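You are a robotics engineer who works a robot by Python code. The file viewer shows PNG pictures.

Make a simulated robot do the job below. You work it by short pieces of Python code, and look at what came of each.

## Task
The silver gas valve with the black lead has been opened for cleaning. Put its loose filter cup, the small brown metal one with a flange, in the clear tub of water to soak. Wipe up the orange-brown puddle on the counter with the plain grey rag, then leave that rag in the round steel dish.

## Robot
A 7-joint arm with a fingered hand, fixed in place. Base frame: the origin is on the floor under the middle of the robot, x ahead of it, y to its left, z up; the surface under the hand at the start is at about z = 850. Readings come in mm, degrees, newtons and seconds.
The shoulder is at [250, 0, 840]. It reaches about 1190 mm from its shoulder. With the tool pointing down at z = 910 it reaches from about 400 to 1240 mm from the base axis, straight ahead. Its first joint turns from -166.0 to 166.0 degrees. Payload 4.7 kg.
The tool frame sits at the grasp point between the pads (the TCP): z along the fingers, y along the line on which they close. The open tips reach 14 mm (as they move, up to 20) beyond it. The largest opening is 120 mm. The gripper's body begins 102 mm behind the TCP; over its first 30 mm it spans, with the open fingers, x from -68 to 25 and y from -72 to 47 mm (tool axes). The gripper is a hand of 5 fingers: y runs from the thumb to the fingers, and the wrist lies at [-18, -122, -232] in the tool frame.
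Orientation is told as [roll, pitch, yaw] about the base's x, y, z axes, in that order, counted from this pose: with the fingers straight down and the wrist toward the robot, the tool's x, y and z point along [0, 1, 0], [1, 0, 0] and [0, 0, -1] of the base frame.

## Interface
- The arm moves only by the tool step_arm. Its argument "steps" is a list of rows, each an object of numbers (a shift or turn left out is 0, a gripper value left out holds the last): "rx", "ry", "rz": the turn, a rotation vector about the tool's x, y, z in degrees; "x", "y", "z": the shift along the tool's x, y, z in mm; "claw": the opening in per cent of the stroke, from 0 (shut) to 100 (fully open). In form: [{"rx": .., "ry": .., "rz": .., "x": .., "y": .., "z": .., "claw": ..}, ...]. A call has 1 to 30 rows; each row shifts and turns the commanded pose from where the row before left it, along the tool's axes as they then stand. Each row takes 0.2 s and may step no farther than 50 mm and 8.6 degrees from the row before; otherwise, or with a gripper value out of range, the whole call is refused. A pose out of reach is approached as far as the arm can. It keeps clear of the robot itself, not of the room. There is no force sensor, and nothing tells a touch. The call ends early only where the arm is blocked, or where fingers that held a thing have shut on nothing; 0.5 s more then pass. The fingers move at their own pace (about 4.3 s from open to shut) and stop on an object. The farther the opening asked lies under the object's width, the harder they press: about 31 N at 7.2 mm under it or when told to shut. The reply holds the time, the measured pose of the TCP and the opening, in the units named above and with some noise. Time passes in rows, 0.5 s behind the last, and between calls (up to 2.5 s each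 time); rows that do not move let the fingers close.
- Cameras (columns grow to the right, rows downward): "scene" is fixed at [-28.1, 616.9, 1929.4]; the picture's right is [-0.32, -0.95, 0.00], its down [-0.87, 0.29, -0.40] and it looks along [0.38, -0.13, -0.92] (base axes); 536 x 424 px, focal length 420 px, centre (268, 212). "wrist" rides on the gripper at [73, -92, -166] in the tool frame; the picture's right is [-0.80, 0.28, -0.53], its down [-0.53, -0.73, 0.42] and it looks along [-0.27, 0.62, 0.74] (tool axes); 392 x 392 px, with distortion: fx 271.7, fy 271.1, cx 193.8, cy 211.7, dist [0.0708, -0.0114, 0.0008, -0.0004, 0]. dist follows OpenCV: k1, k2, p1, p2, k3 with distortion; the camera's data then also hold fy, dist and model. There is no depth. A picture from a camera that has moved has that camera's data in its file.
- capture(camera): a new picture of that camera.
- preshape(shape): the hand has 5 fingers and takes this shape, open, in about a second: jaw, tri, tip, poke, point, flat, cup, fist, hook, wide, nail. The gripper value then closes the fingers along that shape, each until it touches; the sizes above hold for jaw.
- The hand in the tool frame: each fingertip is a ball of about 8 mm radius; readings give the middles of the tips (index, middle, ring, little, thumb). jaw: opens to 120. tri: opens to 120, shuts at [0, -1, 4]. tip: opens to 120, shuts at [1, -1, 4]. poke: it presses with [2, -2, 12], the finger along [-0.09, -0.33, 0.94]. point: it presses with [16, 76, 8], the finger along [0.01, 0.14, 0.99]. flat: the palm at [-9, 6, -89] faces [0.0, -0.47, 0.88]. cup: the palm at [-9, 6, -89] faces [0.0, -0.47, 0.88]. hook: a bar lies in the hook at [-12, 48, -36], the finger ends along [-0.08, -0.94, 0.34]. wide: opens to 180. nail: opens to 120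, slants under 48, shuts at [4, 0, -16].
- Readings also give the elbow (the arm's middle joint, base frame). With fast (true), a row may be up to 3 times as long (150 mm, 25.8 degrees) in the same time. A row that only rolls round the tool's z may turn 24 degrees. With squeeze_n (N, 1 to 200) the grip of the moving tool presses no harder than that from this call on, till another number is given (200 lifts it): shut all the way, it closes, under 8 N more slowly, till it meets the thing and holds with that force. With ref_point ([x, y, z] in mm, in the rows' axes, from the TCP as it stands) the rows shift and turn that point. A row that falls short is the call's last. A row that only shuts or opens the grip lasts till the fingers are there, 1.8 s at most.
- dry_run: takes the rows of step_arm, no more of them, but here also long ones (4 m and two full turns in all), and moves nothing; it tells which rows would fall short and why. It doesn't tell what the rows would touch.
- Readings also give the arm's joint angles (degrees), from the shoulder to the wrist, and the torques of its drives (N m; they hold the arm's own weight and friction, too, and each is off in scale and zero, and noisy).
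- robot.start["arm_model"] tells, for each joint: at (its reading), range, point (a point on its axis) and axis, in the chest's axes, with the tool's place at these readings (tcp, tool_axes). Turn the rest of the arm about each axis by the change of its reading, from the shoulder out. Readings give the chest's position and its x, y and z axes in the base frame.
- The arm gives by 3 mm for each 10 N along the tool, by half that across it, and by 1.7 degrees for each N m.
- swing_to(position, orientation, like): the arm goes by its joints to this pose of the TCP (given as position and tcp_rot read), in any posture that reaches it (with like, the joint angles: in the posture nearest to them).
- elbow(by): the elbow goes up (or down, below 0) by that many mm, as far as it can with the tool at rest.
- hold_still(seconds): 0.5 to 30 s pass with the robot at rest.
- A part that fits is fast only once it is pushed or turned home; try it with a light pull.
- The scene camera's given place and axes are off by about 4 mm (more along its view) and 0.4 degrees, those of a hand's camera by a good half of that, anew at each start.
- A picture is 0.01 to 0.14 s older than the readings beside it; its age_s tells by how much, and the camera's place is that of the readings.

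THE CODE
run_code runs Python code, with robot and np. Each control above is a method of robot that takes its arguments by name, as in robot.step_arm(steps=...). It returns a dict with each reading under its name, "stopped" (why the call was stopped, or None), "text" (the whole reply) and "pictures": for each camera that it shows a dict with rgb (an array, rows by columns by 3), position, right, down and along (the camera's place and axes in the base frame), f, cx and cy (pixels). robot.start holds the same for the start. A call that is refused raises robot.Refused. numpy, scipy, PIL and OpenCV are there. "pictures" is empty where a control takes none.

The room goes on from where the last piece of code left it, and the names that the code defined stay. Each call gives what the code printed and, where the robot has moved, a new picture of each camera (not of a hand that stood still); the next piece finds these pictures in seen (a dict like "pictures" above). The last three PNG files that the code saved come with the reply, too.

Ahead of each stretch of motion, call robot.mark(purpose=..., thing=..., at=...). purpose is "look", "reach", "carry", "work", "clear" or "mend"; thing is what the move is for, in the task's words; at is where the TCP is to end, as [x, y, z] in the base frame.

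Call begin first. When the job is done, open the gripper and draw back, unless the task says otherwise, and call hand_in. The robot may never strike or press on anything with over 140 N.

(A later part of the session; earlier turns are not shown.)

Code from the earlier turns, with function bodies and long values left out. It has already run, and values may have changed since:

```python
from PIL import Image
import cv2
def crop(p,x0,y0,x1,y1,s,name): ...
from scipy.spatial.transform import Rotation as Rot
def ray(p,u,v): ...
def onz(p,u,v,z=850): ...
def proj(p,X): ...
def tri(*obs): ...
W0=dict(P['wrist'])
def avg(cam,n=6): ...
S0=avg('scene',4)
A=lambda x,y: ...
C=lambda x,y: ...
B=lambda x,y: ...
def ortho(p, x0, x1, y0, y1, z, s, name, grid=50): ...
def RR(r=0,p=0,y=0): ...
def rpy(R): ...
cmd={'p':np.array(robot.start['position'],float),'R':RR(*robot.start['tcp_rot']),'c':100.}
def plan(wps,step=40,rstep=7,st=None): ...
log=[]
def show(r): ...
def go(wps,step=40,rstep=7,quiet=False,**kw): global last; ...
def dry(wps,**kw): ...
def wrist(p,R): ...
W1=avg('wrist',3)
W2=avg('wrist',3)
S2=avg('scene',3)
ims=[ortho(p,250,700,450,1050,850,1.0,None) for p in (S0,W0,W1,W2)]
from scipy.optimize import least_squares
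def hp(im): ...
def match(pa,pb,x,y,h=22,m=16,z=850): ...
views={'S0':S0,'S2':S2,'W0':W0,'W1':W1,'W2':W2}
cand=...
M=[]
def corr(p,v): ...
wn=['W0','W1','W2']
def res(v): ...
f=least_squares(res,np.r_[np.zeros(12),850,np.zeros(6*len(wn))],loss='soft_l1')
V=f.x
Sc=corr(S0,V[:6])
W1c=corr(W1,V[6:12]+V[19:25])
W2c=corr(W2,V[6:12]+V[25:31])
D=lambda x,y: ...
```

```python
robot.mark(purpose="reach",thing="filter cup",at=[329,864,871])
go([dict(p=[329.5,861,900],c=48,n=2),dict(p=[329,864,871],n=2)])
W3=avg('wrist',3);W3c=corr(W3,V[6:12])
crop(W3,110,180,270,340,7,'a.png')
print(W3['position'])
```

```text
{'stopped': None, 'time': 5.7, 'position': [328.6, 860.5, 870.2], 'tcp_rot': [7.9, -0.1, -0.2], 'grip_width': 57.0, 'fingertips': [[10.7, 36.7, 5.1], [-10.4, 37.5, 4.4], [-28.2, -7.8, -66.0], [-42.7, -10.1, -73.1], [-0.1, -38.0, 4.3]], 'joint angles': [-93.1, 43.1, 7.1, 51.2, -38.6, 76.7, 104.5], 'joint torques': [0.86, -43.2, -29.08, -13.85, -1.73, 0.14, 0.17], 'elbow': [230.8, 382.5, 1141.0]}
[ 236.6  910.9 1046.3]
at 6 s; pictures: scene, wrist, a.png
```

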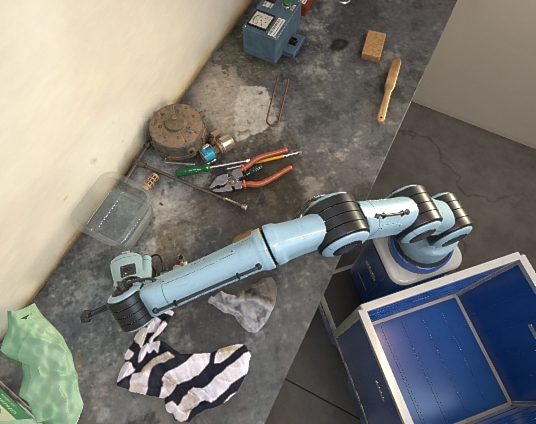

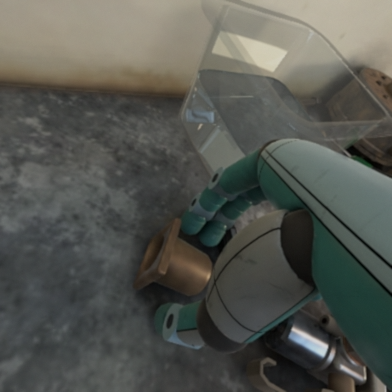

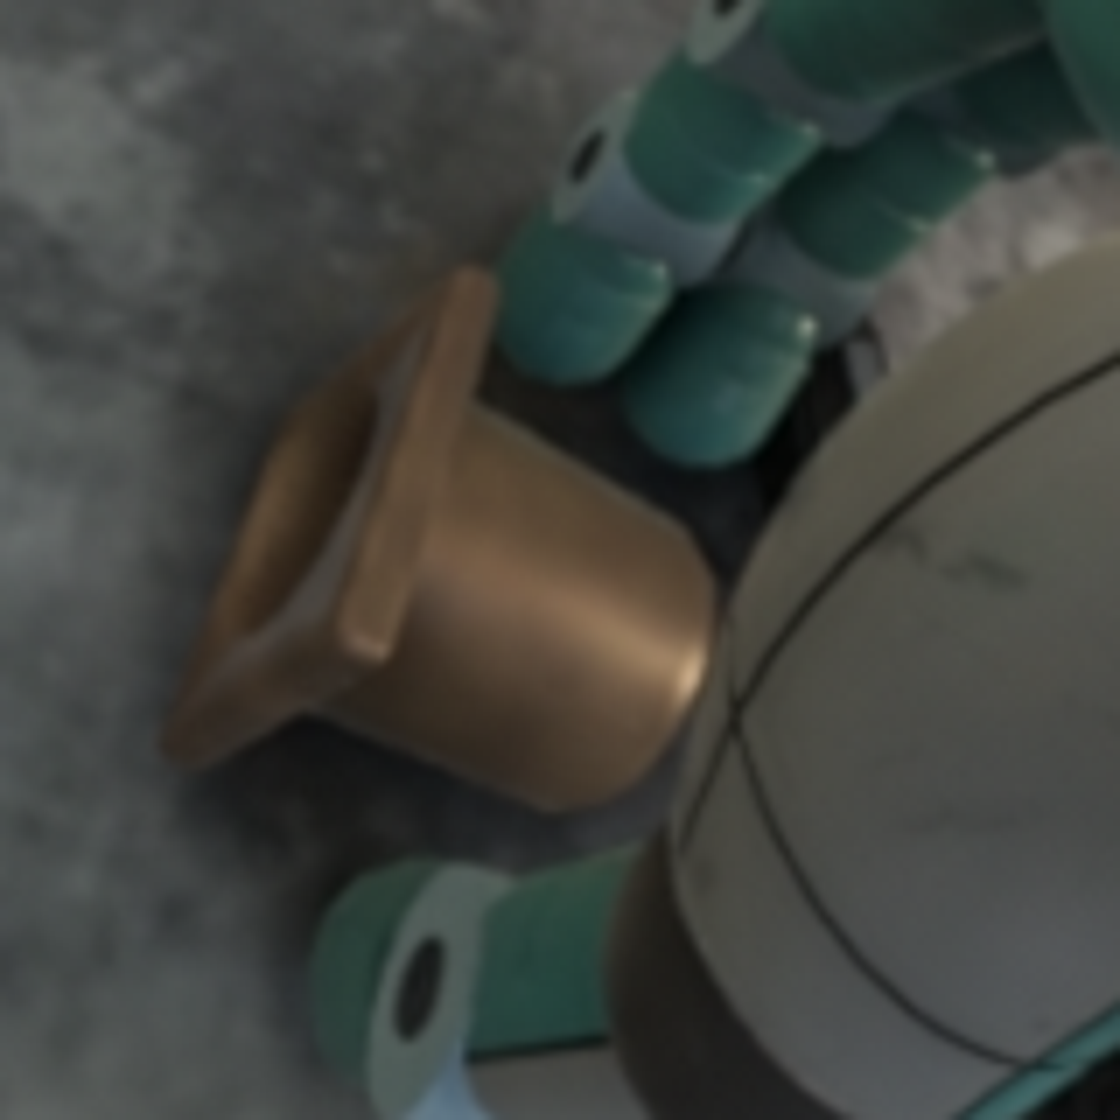

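```python
E=lambda x,y:(110+x/7-.5,180+y/7-.5)
print('flange top far',tri((Sc,*B(157,388)),(W2c,*D(455,140)),(W3c,*E(475,275))))
print('flange low near',tri((Sc,*B(220,585)),(W2c,*D(140,645)),(W3c,*E(180,757))))
print('flange top near',tri((W2c,*D(290,572)),(W3c,*E(365,645))))
for n,e in [('far fl',(470,398)),('far end',(685,520)),('near fl',(310,715)),('near end',(555,812))]: print(n,onz(W3c,*E(*e),869).round(1))
crop(W3,160,0,392,200,5,'a.png')
crop(W2,130,70,300,250,6,'b.png')
for c,r in log: print(c['p'],r['position'])
```

```text
flange top far (array([349.6, 887.2, 890.7]), [np.float64(0.3), np.float64(0.5), np.float64(0.4)])
flange low near (array([306.6, 890.4, 853.3]), [np.float64(0.5), np.float64(0.4), np.float64(0.3)])
flange top near (array([306.4, 884.5, 895.8]), [np.float64(0.1), np.float64(0.1)])
far fl [350.5 878.9 869. ]
far end [349.1 850.6 869. ]
near fl [309.7 882.  869. ]
near end [311.5 855.2 869. ]
[ 366.  660. 1075.] [363.4, 659.9, 1075.9]
[334. 860. 970.] [333.5, 858.2, 969.0]
[329. 864. 871.] [328.6, 860.5, 870.2]
at 6 s; pictures: a.png, b.png
```

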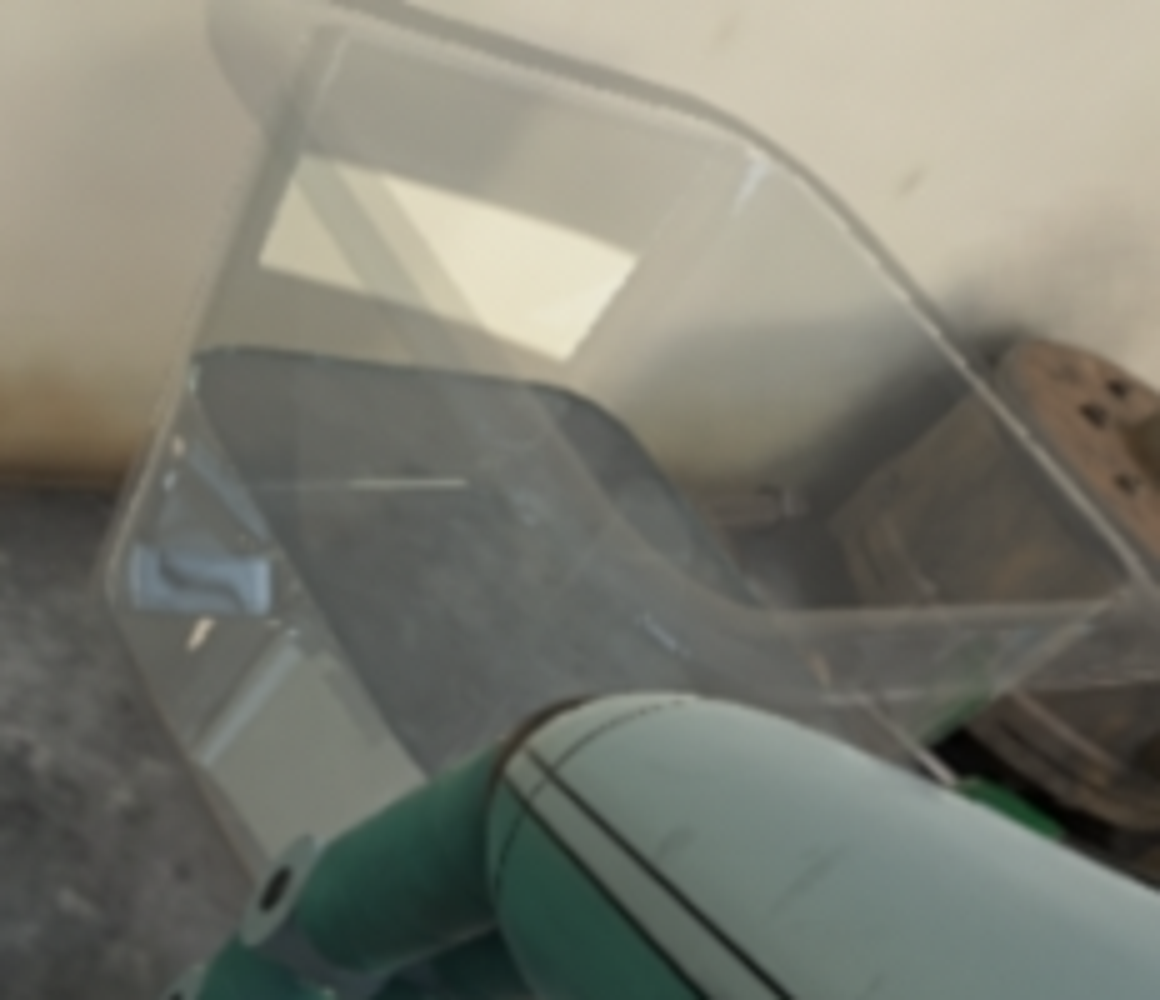

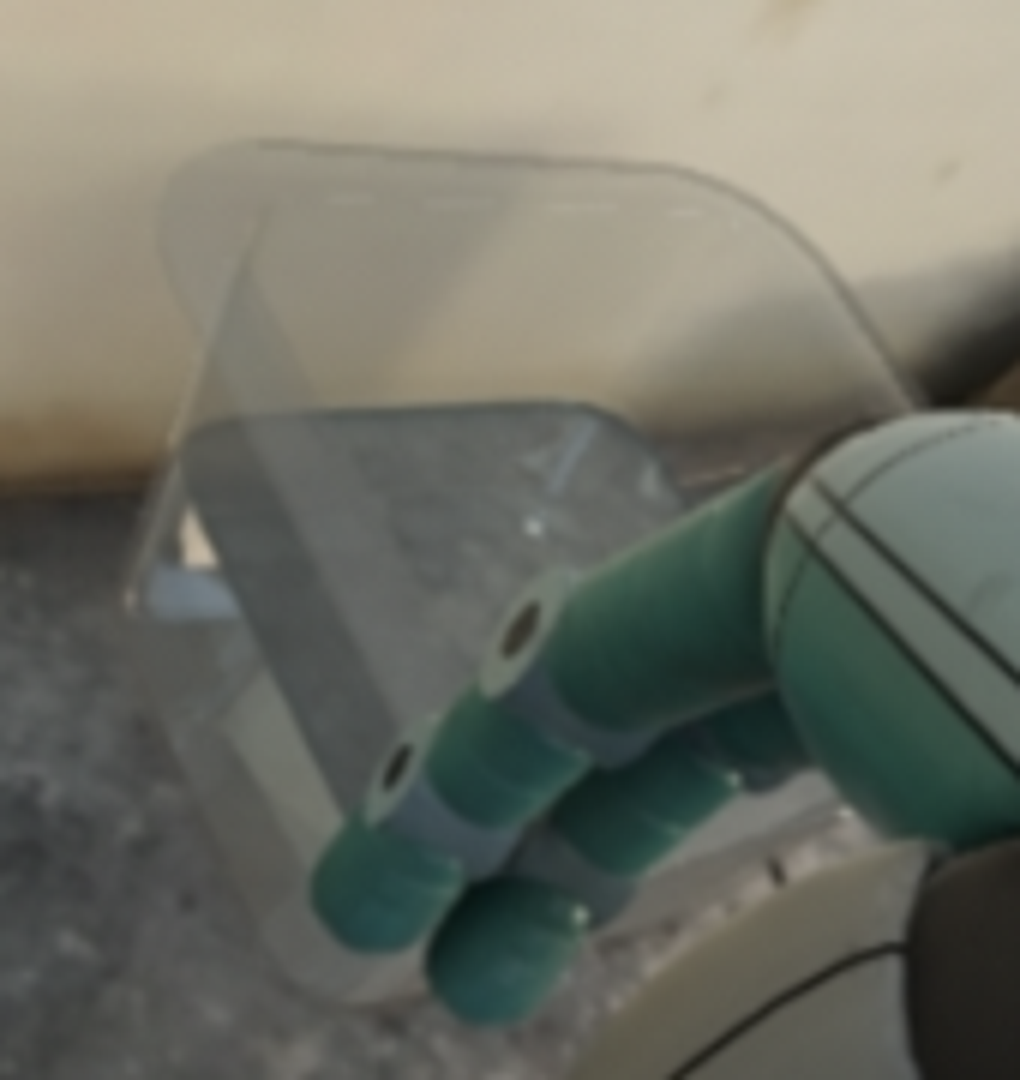

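```python
F=lambda x,y:(60+x/9-.5,160+y/9-.5)
G=lambda x,y:(130+x/6-.5,70+y/6-.5)
H=lambda x,y:(160+x/5-.5,y/5-.5)
rim=[(Sc,F(*q)) for q in [(92,520),(115,455),(220,315),(340,160),(400,112),(460,100),(540,128),(680,200),(130,610),(280,695),(420,765),(812,345)]]+\
[(W2c,G(*q)) for q in [(160,225),(190,165),(260,140),(450,150),(660,163),(760,200),(850,300),(910,385),(185,310)]]+\
[(W3c,H(*q)) for q in [(420,5),(560,50),(700,100),(800,175),(950,335),(1140,570),(210,40),(250,110),(900,695),(1050,685)]]+\
[(W1c,C(*q)) for q in [(10,205),(130,222),(250,243),(320,290),(365,375),(398,470)]]
def sdf(X,cx,cy,th,a,b,r):
    c,s=np.cos(np.radians(th)),np.sin(np.radians(th));d=X[:2]-[cx,cy]
    q=np.abs([c*d[0]+s*d[1],-s*d[0]+c*d[1]])-[a-r,b-r]
    return np.linalg.norm(np.maximum(q,0))+min(q.max(),0)-r
f=least_squares(lambda v:[sdf(onz(p,*u,v[6]),*v[:6]) for p,u in rim],[520,850,43,75,85,30,950],loss='soft_l1');TUB=f.x;print(f.x.round(1),f.fun.round(1))
wat=[(Sc,F(*q)) for q in [(250,570),(350,425),(470,270),(520,248),(600,280),(720,345),(330,655),(450,715)]]+[(W2c,G(*q)) for q in [(185,455),(230,418),(400,408),(570,402),(640,440),(680,495),(250,620),(330,780)]]+[(W3c,H(*q)) for q in [(230,347),(400,365),(560,385),(630,435),(720,560),(300,570),(400,740)]]+[(W1c,C(*q)) for q in [(10,343),(130,349),(220,353),(265,380),(295,460)]]
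f=least_squares(lambda v:[sdf(onz(p,*u,v[6]),*v[:6]) for p,u in wat]+[v[0]-TUB[0],v[1]-TUB[1]],[520,850,43,60,70,20,890],loss='soft_l1');print(f.x.round(1),f.fun.round(1))
print('inner rim',[round(sdf(onz(Sc,*F(*q),TUB[6]),*TUB[:6]),1) for q in [(155,520),(300,300),(450,153),(780,340),(690,245),(620,570)]])
print('wall',onz(W2c,*C(5,482)),onz(W2c,*C(440,455)),onz(W1c,*C(800,395)))
```

```text
[509.  846.1  45.5  81.   87.8  40.1 962.9] [ 0.3  0.4  0.4 -0.1  2.7  2.7  0.4 -1.3 -0.5  0.6  0.8 -4.   0.  -0.9 -1.2 -1.2 -1.5  0.6 -2.7 -2.2  0.6  3.4  2.9  3.1 -0.4  0.1 -4.4 -0.5 -0.5
  0.2  1.5 -0.8 -0.9 -1.2  0.3  3.1  1.4]
[509.6 845.5  45.3  59.7  66.3  17.5 909.9] [-0.4  0.2 -0.6  2.1  2.8  0.8 -0.6 -1.  -0.  -0.4  0.1 -0.7 -3.2 -1.6  1.8  1.6  0.6  1.3  1.   0.7 -0.6 -0.9 -0.  -0.7 -0.3  0.2  0.1 -0.4  0.6
 -0.6]
inner rim [np.float64(-16.9), np.float64(-16.9), np.float64(-14.7), np.float64(-13.1), np.float64(-12.2), np.float64(-17.7)]
wall [ 414.94042671 1066.77769192  850.        ] [538.54260374 944.29662455 850.        ] [1004.61652733  483.87011791  850.        ]
at 6 s; pictures: none, as the robot has not moved
```

```python
def sync(r=None):
    r=r or last
    cmd['p']=np.array(r['position'],float);cmd['R']=RR(*r['tcp_rot'])
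def intool(p,r,u,v,x):
    R=RR(*r['tcp_rot']);o,d=ray(p,u,v);o=R.T@(o-r['position']);d=R.T@d
    return (o+d*(x-o[0])/d[0]).round(1)
for n,u,v,x in [('idx tip',191,225,10.7),('DIP',194,202,19),('PIP',216,177,20),('MCP',262,150,20),('thumb tip',166,317,0),('IP',170,321,10),('thumb MCP outer',225,352,8),('thumb MCP side',205,325,15)]:
    print(n,intool(W3c,last,u,v,x))
robot.mark(purpose="reach",thing="filter cup",at=[329,864,872])
go([dict(p=cmd['p']+[0.5,3,2],c=36,n=1),dict(c=0,n=1)],squeeze_n=15)
W4=avg('wrist',2);crop(W4,110,180,270,340,6,'a.png')
```

```text
idx tip [10.7 37.8  2.5]
DIP [19.  51.9 -7.5]
PIP [ 20.   59.2 -36.7]
MCP [ 20.   41.9 -88.3]
thumb tip [  0.  -32.8  13.7]
IP [ 10.  -44.2 -18.4]
thumb MCP outer [  8.  -62.5 -73.7]
thumb MCP side [ 15.  -54.4 -66.3]
{'stopped': None, 'time': 7.8, 'position': [328.8, 865.8, 871.7], 'tcp_rot': [7.9, -0.1, -0.1], 'grip_width': 30.9, 'fingertips': [[10.0, 23.4, 4.5], [-10.8, 24.4, 3.9], [-29.2, -7.8, -74.2], [-43.5, -8.8, -81.4], [0.0, -23.3, 3.6]], 'joint angles': [-93.1, 43.9, 6.6, 50.1, -38.5, 77.3, 104.0], 'joint torques': [1.49, -43.43, -29.18, -13.88, -1.77, 0.05, 0.11], 'elbow': [227.9, 385.9, 1137.4]}
at 8 s; pictures: scene, wrist, a.png
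```

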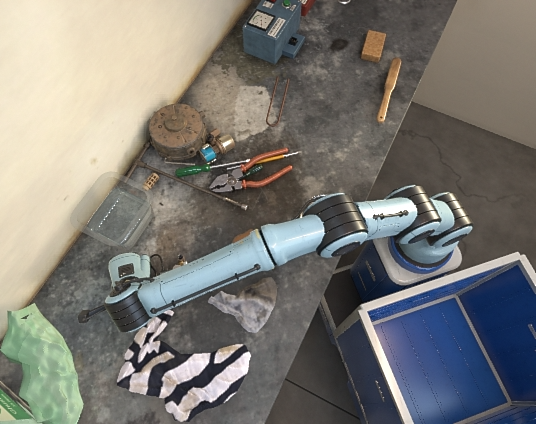

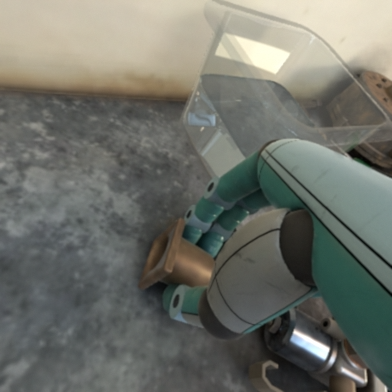

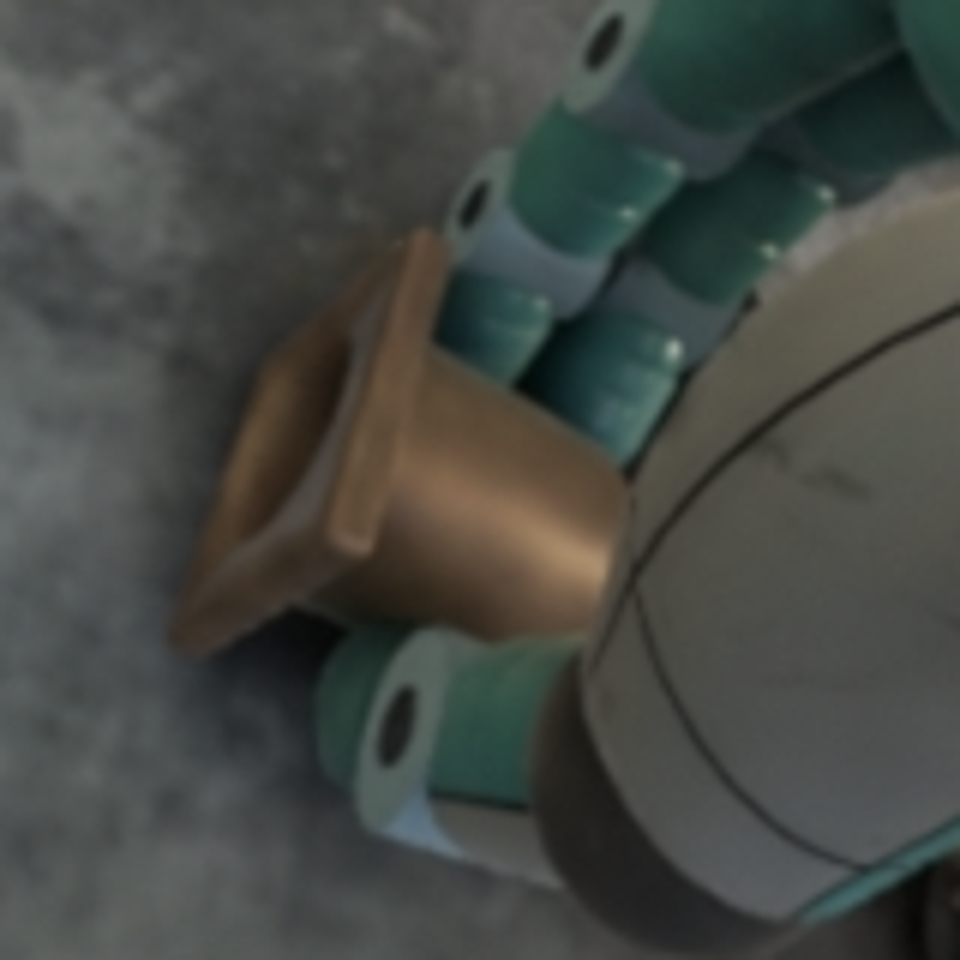

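```python
w=[dict(p=[327,863,900],n=1),dict(p=[324,853,980],n=2),dict(p=[345,850,1008],n=1),dict(p=[470,850,1012],n=3),dict(p=[497,851,1000],n=1)]
dry(w+[dict(p=[497,856,912])])
robot.mark(purpose="carry",thing="filter cup",at=[497,856,912])
go(w)
W5=avg('wrist',3);W5c=corr(W5,V[6:12])
def rr(cx,cy,th,a,b,r,z):
    pts=[]
    for k,(sa,sb) in enumerate([(1,1),(-1,1),(-1,-1),(1,-1)]):
        for t in np.linspace(k*90,k*90+90,6): pts.append([sa*(a-r)+r*np.cos(np.radians(t)),sb*(b-r)+r*np.sin(np.radians(t))])
    pts=np.array(pts);c,s=np.cos(np.radians(th)),np.sin(np.radians(th))
    return np.c_[cx+c*pts[:,0]-s*pts[:,1],cy+s*pts[:,0]+c*pts[:,1],np.full(len(pts),z)]
def overlay(p,curves,name,s=3):
    im=cv2.resize(np.asarray(p['rgb']).astype(np.uint8),None,fx=s,fy=s,interpolation=cv2.INTER_CUBIC)
    for c in curves: cv2.polylines(im,[((proj(p,c)+.5)*s).astype(np.int32)],True,(255,0,0),1)
    Image.fromarray(im).save(name)
overlay(W5c,[rr(*TUB),rr(*(TUB-[0,0,0,16,16,16,0]))],'a.png')
```

```text
11 every row is in reach
fingertips at the last pose, as now bent (base frame): [[519.0, 866.0, 909.0], [521.0, 845.0, 907.0], [488.0, 816.0, 982.0], [487.0, 801.0, 987.0], [473.0, 855.0, 909.0]]
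{'stopped': None, 'time': 10.1, 'position': [495.5, 850.7, 1001.0], 'tcp_rot': [7.9, 0.0, -0.1], 'grip_width': 30.9, 'fingertips': [[10.0, 23.4, 4.5], [-10.7, 24.2, 4.6], [-29.5, -5.3, -78.1], [-44.5, -7.1, -83.8], [0.0, -23.3, 3.6]], 'joint angles': [-81.3, 47.1, -0.6, 37.9, -35.6, 83.2, 84.4], 'joint torques': [0.77, -44.53, -28.74, -14.04, -1.69, -0.55, 0.15], 'elbow': [304.5, 376.9, 1144.4]}
at 10 s; pictures: scene, wrist, a.png
```

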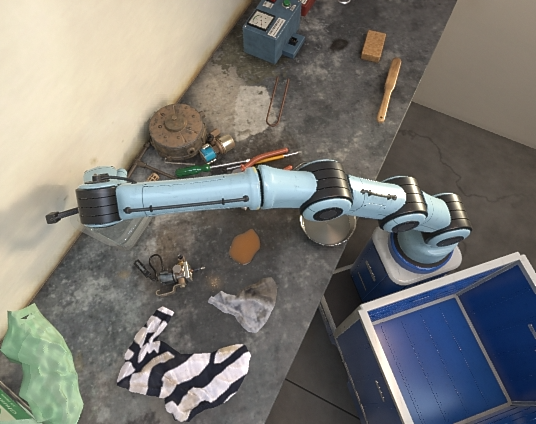

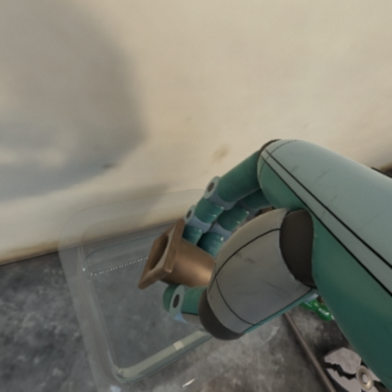

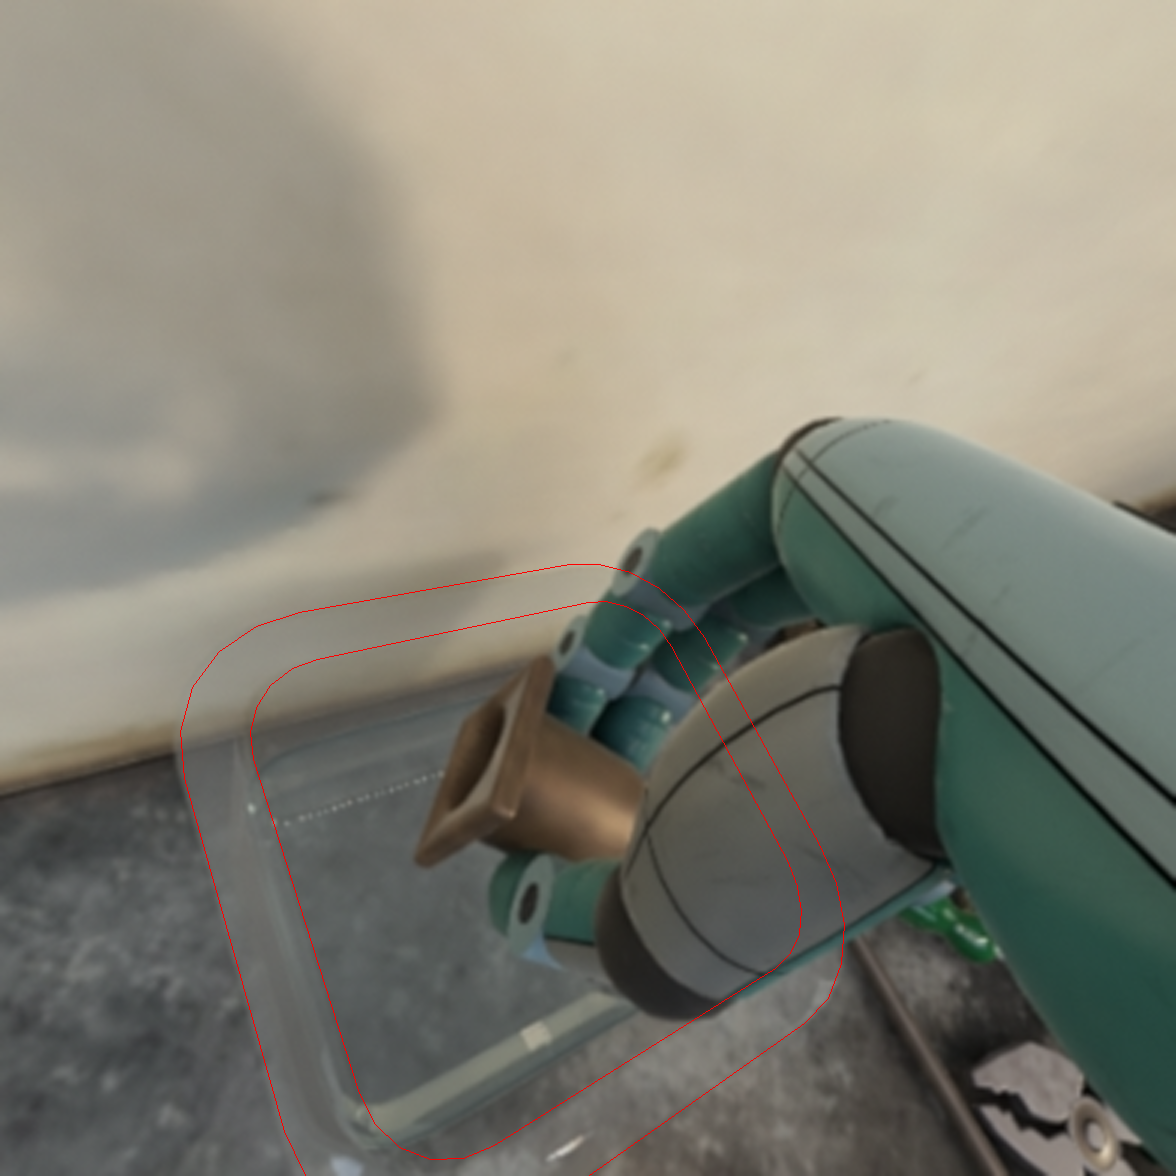

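```python
go([dict(p=[497,857,945],n=2),dict(p=[497,858,908],n=3)])
W6=avg('wrist',3);W6c=corr(W6,V[6:12])
overlay(W6c,[rr(*TUB),rr(*(TUB-[0,0,0,16,16,16,0]))],'a.png')
```

```text
{'stopped': None, 'time': 11.7, 'position': [495.1, 857.9, 908.4], 'tcp_rot': [8.0, -0.1, -0.1], 'grip_width': 30.4, 'fingertips': [[10.3, 21.3, 4.7], [-10.7, 24.2, 4.6], [-29.5, -5.3, -78.1], [-44.5, -7.1, -83.8], [0.3, -24.0, 3.1]], 'joint angles': [-81.3, 43.8, 5.8, 46.6, -37.2, 73.5, 91.7], 'joint torques': [1.37, -44.24, -29.27, -14.64, -1.77, -0.27, 0.16], 'elbow': [309.2, 379.1, 1140.7]}
at 12 s; pictures: scene, wrist, a.png
```

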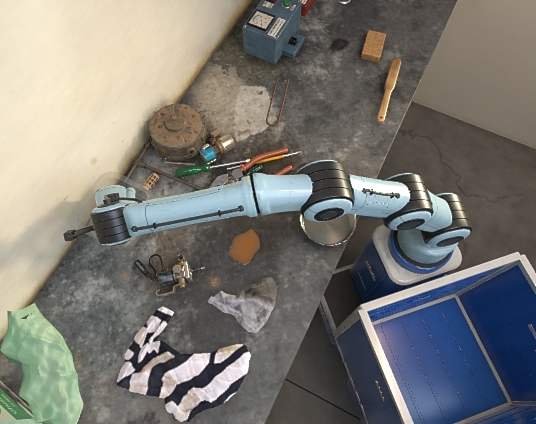

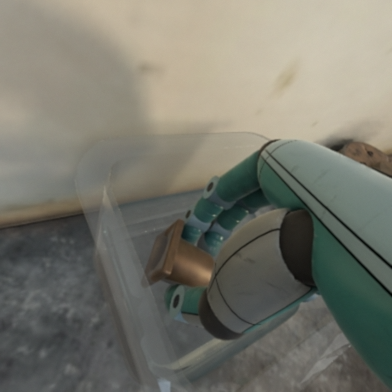

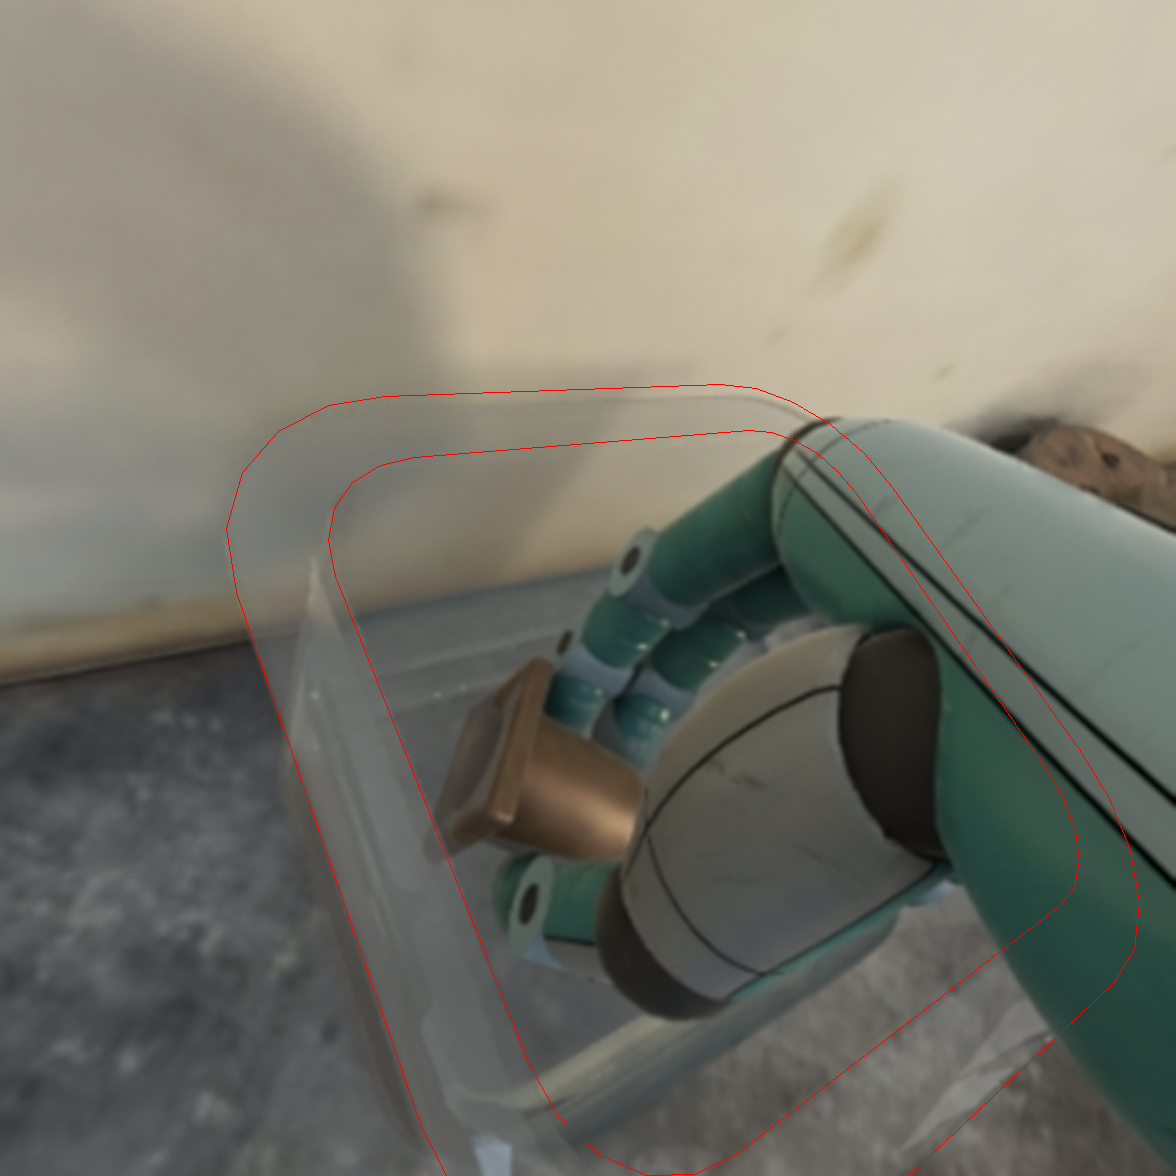

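```python
robot.mark(purpose="clear",thing="filter cup",at=[494,848,1005])
go([dict(c=38,n=1),dict(n=1),dict(p=[497,855,960],n=2),dict(p=[494,848,1005],n=1)])
W7=avg('wrist',3);W7c=corr(W7,V[6:12])
overlay(W7c,[rr(*TUB)],'a.png')
ortho(Sc,80,480,220,760,850,2.2,'b.png')
```

```text
{'stopped': None, 'time': 13.8, 'position': [492.6, 848.2, 1005.0], 'tcp_rot': [8.0, -0.1, -0.2], 'grip_width': 46.6, 'fingertips': [[11.3, 31.7, 4.8], [-9.6, 31.2, 5.9], [-30.2, -7.7, -65.4], [-43.4, -9.8, -74.6], [-0.2, -32.3, 3.4]], 'joint angles': [-81.4, 46.0, 0.1, 38.5, -35.7, 83.1, 84.7], 'joint torques': [1.36, -43.8, -29.19, -14.33, -1.67, -0.35, 0.14], 'elbow': [306.9, 376.6, 1147.6]}
at 14 s; pictures: scene, wrist, a.png, b.png
```

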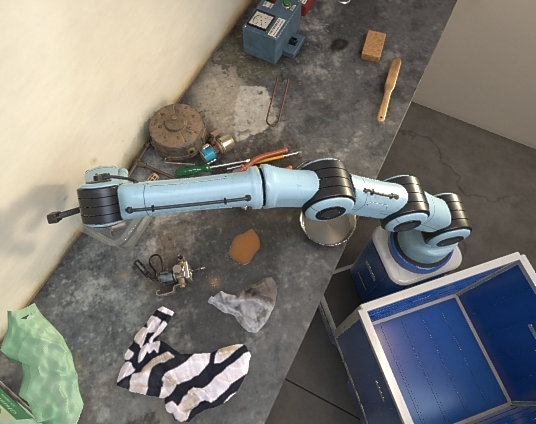

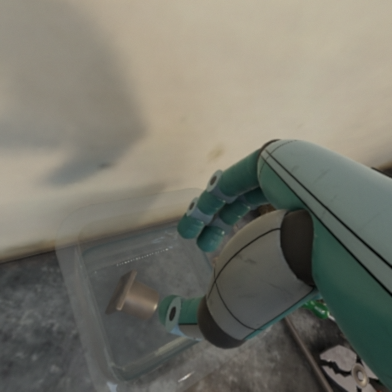

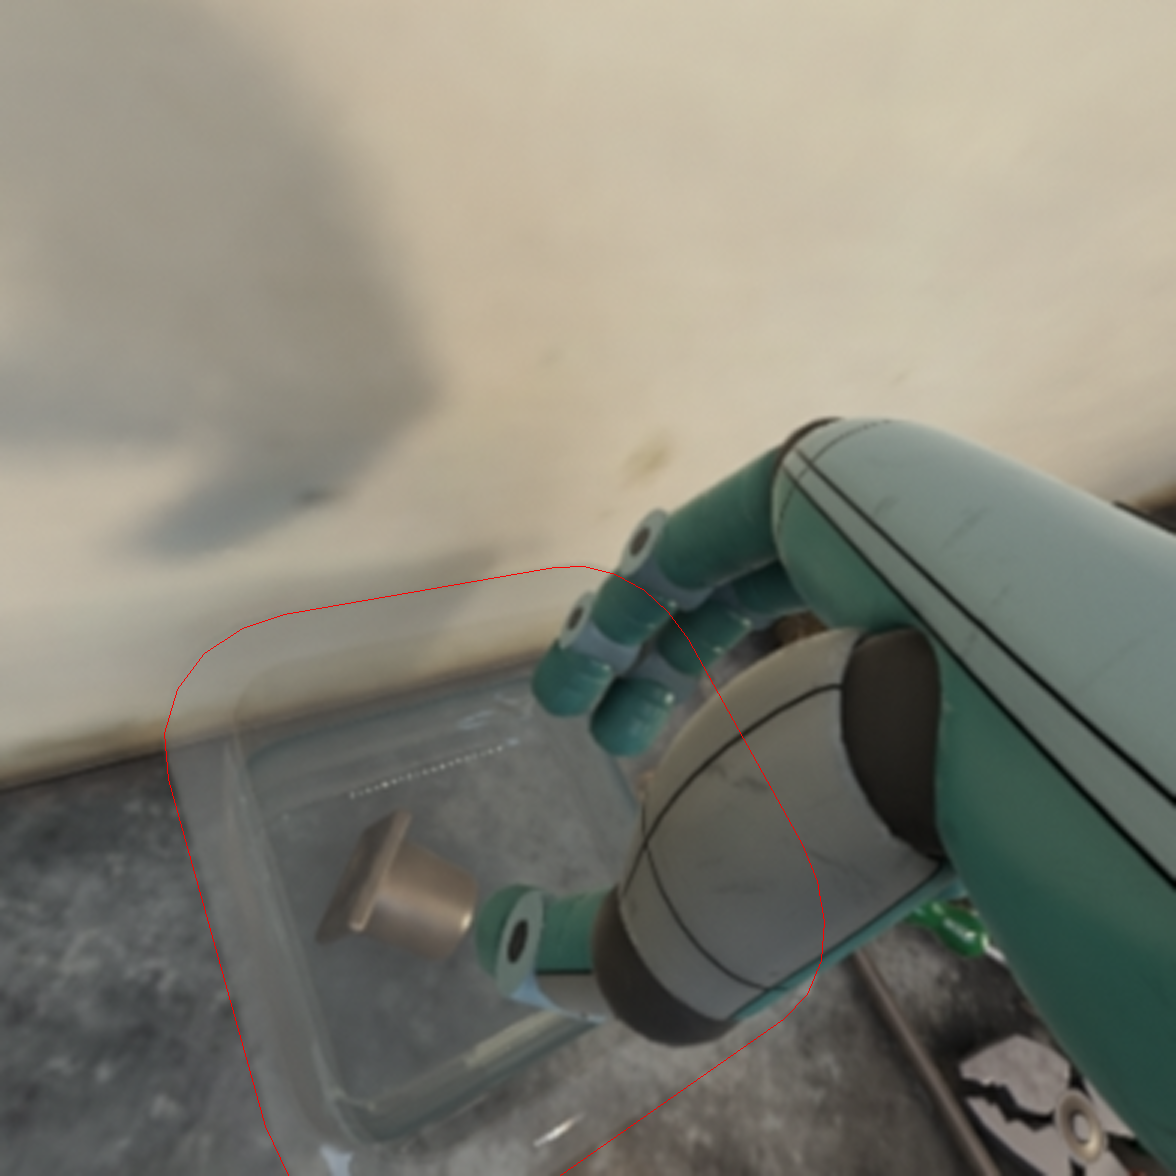

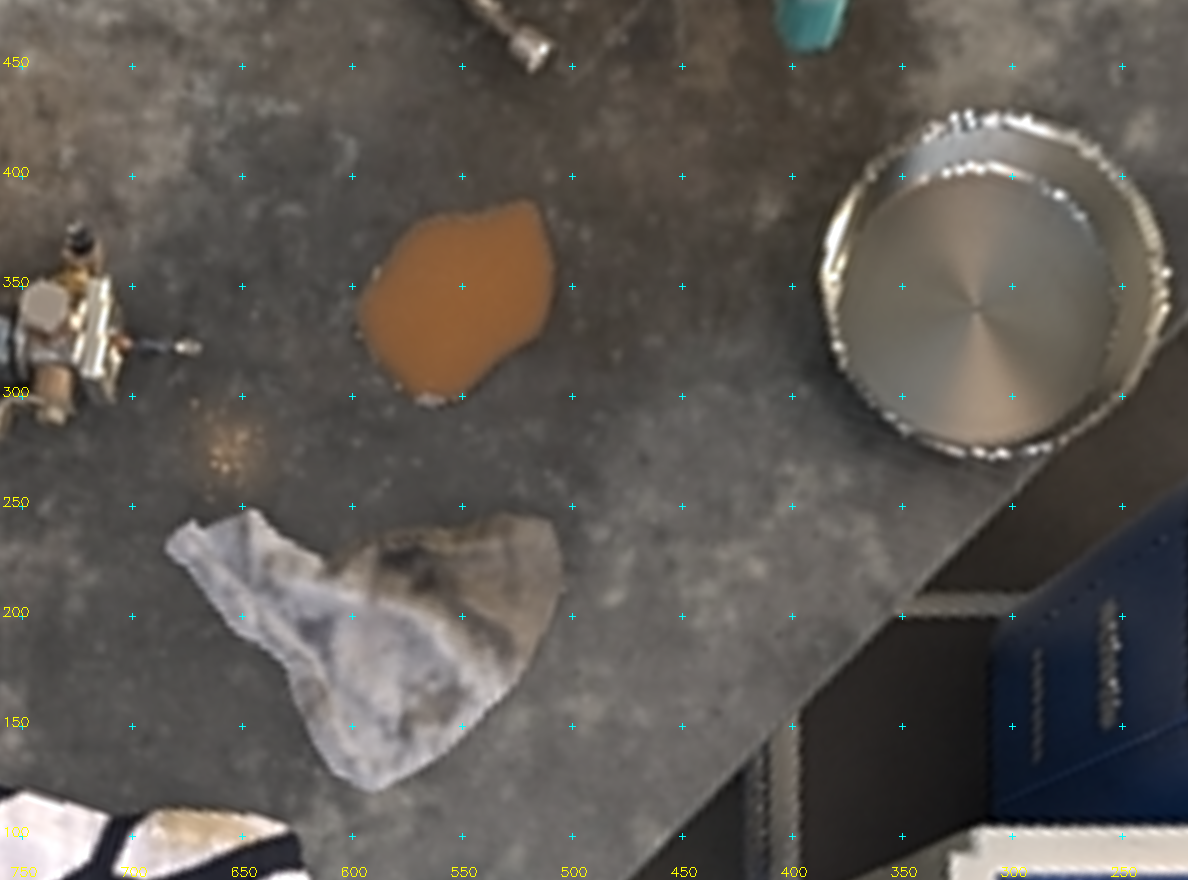

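```python
Rr=RR(0,0,-26)
w=[dict(p=[370,740,1005],R=RR(5,0,-10),c=80),dict(p=[200,588,975],R=Rr,c=60),dict(p=[190,578,955])]
dry(w+[dict(p=[190,578,865]),dict(p=[340,550,865]),dict(p=[340,316,950])],step=45)
robot.mark(purpose="reach",thing="plain grey rag",at=[190,578,955])
r=robot.preshape(shape='jaw');cmd['c']=100
go(w,step=45)
W8=avg('wrist',3);W8c=corr(W8,V[6:12]);S8=avg('scene',3)
crop(W8,0,150,300,392,4,'a.png')
ims=[ortho(p,80,400,440,760,850,2,None) for p in (Sc,W8c)]
Image.fromarray(np.hstack(ims)).save('b.png')
```

```text
23 every row is in reach
fingertips at the last pose, as now bent (base frame): [[373.0, 310.0, 946.0], [363.0, 291.0, 946.0], [319.0, 291.0, 1017.0], [312.0, 280.0, 1025.0], [311.0, 328.0, 948.0]]
{'stopped': None, 'time': 17.7, 'position': [188.3, 576.0, 956.9], 'tcp_rot': [0.4, -0.1, -25.7], 'grip_width': 73.0, 'fingertips': [[7.1, 45.0, 5.2], [-13.3, 44.3, 5.2], [-32.7, 45.1, -0.5], [-51.2, 48.0, -15.5], [0.2, -45.7, 3.7]], 'joint angles': [-106.5, 16.0, 9.9, 81.2, -27.1, 98.5, 134.5], 'joint torques': [1.82, -28.81, -24.22, -12.54, -1.38, 1.17, 0.09], 'elbow': [190.7, 203.7, 1273.7]}
at 18 s; pictures: scene, wrist, a.png, b.png
```

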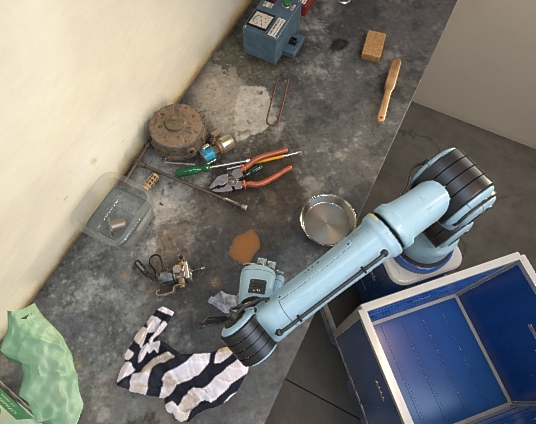

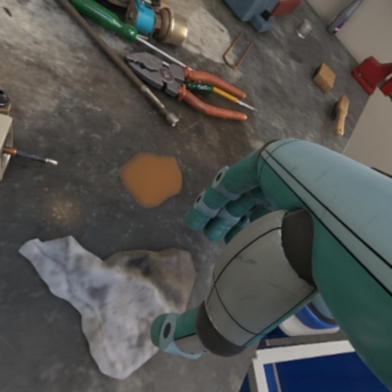

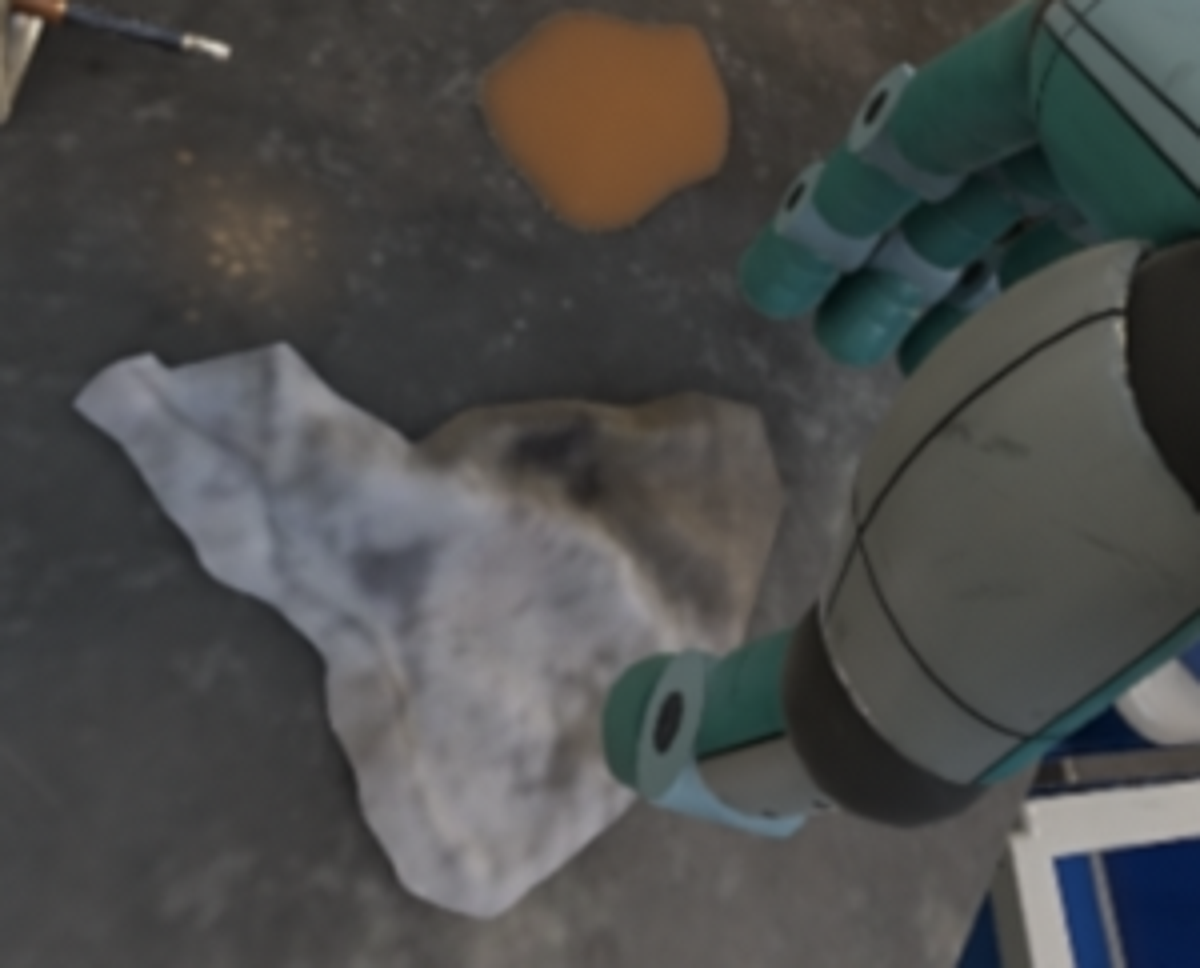

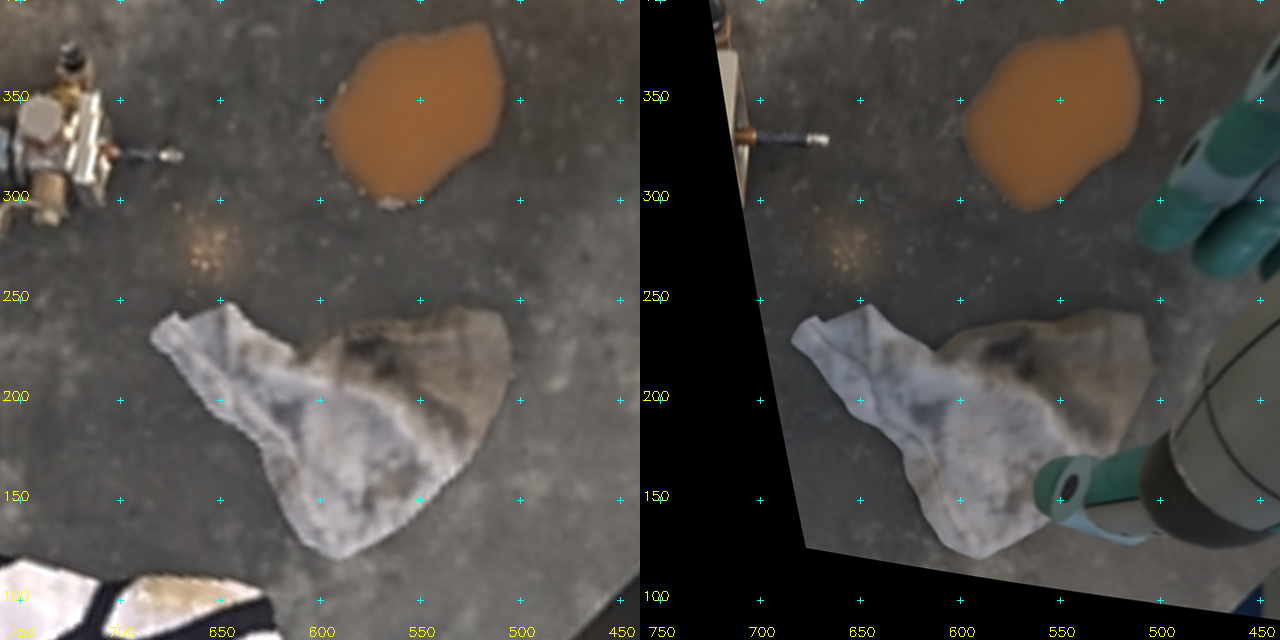

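```python
for x,y in [(275,655),(265,590),(340,555),(260,500),(150,680),(180,700),(400,600),(220,575),(205,575),(190,555),(180,585),(195,615),(160,580),(160,605),(215,640),(215,540)]:
    r=match(W8c,Sc,x,y,h=14 if (x,y)!=(340,555) else 55,m=10)
    if r: print(x,y,np.round(r,2),tri((W8c,*proj(W8c,[x,y,850])[0]),(Sc,*proj(Sc,[x+r[1],y+r[2],850])[0])))
AM=robot.start['arm_model']
def jac(q):
    pts=np.array(AM['point'],float);ax=np.array(AM['axis'],float);t=np.array(AM['tcp'],float)
    for i in range(7):
        R=Rot.from_rotvec(ax[i]*np.radians(q[i]-AM['at'][i])).as_matrix();o=pts[i].copy()
        pts[i+1:]=(pts[i+1:]-o)@R.T+o;ax[i+1:]=ax[i+1:]@R.T;t=R@(t-o)+o
    return np.cross(ax,t-pts)/1000,t+[250,0,840]
print(jac(last['joint angles']))
```

```text
275 655 [0.97 0.77 0.03] (array([276.3, 654.9, 847.7]), [np.float64(0.2), np.float64(0.2)])
265 590 [ 0.97  0.97 -0.61] (array([266.5, 589.2, 847.3]), [np.float64(0.2), np.float64(0.2)])
340 555 [ 0.92  1.64 -0.88] (array([342.5, 553.7, 847. ]), [np.float64(0.3), np.float64(0.3)])
260 500 [ 0.94  0.84 -1.78] (array([261.6, 497.8, 846.6]), [np.float64(0.1), np.float64(0.1)])
400 600 [ 0.99  2.13 -0.61] (array([403.4, 599.1, 846.6]), [np.float64(0.2), np.float64(0.2)])
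220 575 [0.88 0.3  1.26] (array([219.3, 576.3, 853.2]), [np.float64(0.3), np.float64(0.3)])
205 575 [ 0.89 -1.12  2.24] (array([203. , 577.5, 856.3]), [np.float64(0.4), np.float64(0.4)])
190 555 [0.89 0.18 2.01] (array([189.1, 557.2, 854.8]), [np.float64(0.1), np.float64(0.1)])
180 585 [ 0.94  1.05 -0.46] (array([180.7, 584.5, 849. ]), [np.float64(0.5), np.float64(0.5)])
195 615 [0.97 0.87 0.64] (array([194.9, 615.6, 852.4]), [np.float64(0.4), np.float64(0.4)])
160 580 [0.96 1.49 1.5 ] (array([160.1, 581.8, 855.1]), [np.float64(0.5), np.float64(0.5)])
160 605 [0.77 1.52 0.25] (array([160.4, 605.4, 852.4]), [np.float64(0.7), np.float64(0.7)])
215 640 [0.82 1.23 1.02] (array([214.8, 640.7, 853. ]), [np.float64(0.7), np.float64(0.7)])
215 540 [0.93 0.09 1.91] (array([214. , 542.1, 854.1]), [np.float64(0.2), np.float64(0.2)])
(array([[ 0.5759741 ,  0.06192325,  0.00006379],
       [-0.03302538,  0.11176552, -0.56980988],
       [ 0.03351565, -0.11292969, -0.50258402],
       [ 0.09049682, -0.30538318, -0.35782761],
       [-0.22301991, -0.09797847, -0.09953511],
       [ 0.07296929, -0.24108709,  0.07439454],
       [ 0.03100477,  0.03152305,  0.0110981 ]]), array([187.94909004, 575.84644604, 956.65851875]))
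at 18 s; pictures: none, as the robot has not moved
```

```python
robot.mark(purpose="reach",thing="plain grey rag",at=[190,580,861])
go([dict(p=[190,580,885],n=2),dict(p=[190,580,868],n=1),dict(p=[190,580,861],n=1)])
W9=avg('wrist',2);crop(W9,60,150,300,392,4,'a.png')
show(robot.capture(camera='wrist'))
```

```text
{'stopped': None, 'time': 19.1, 'position': [189.8, 579.4, 864.6], 'tcp_rot': [0.4, -0.2, -25.8], 'grip_width': 72.9, 'fingertips': [[7.3, 43.9, 4.3], [-12.7, 44.2, 3.9], [-32.7, 45.1, -0.5], [-51.2, 48.0, -15.5], [0.2, -45.7, 3.7]], 'joint angles': [-106.3, 17.3, 14.7, 85.3, -26.8, 89.5, 138.9], 'joint torques': [0.78, -25.65, -21.15, -10.24, -0.54, 0.06, 0.1], 'elbow': [183.3, 231.0, 1256.4]}
{'stopped': None}
at 19 s; pictures: scene, wrist, a.png
```

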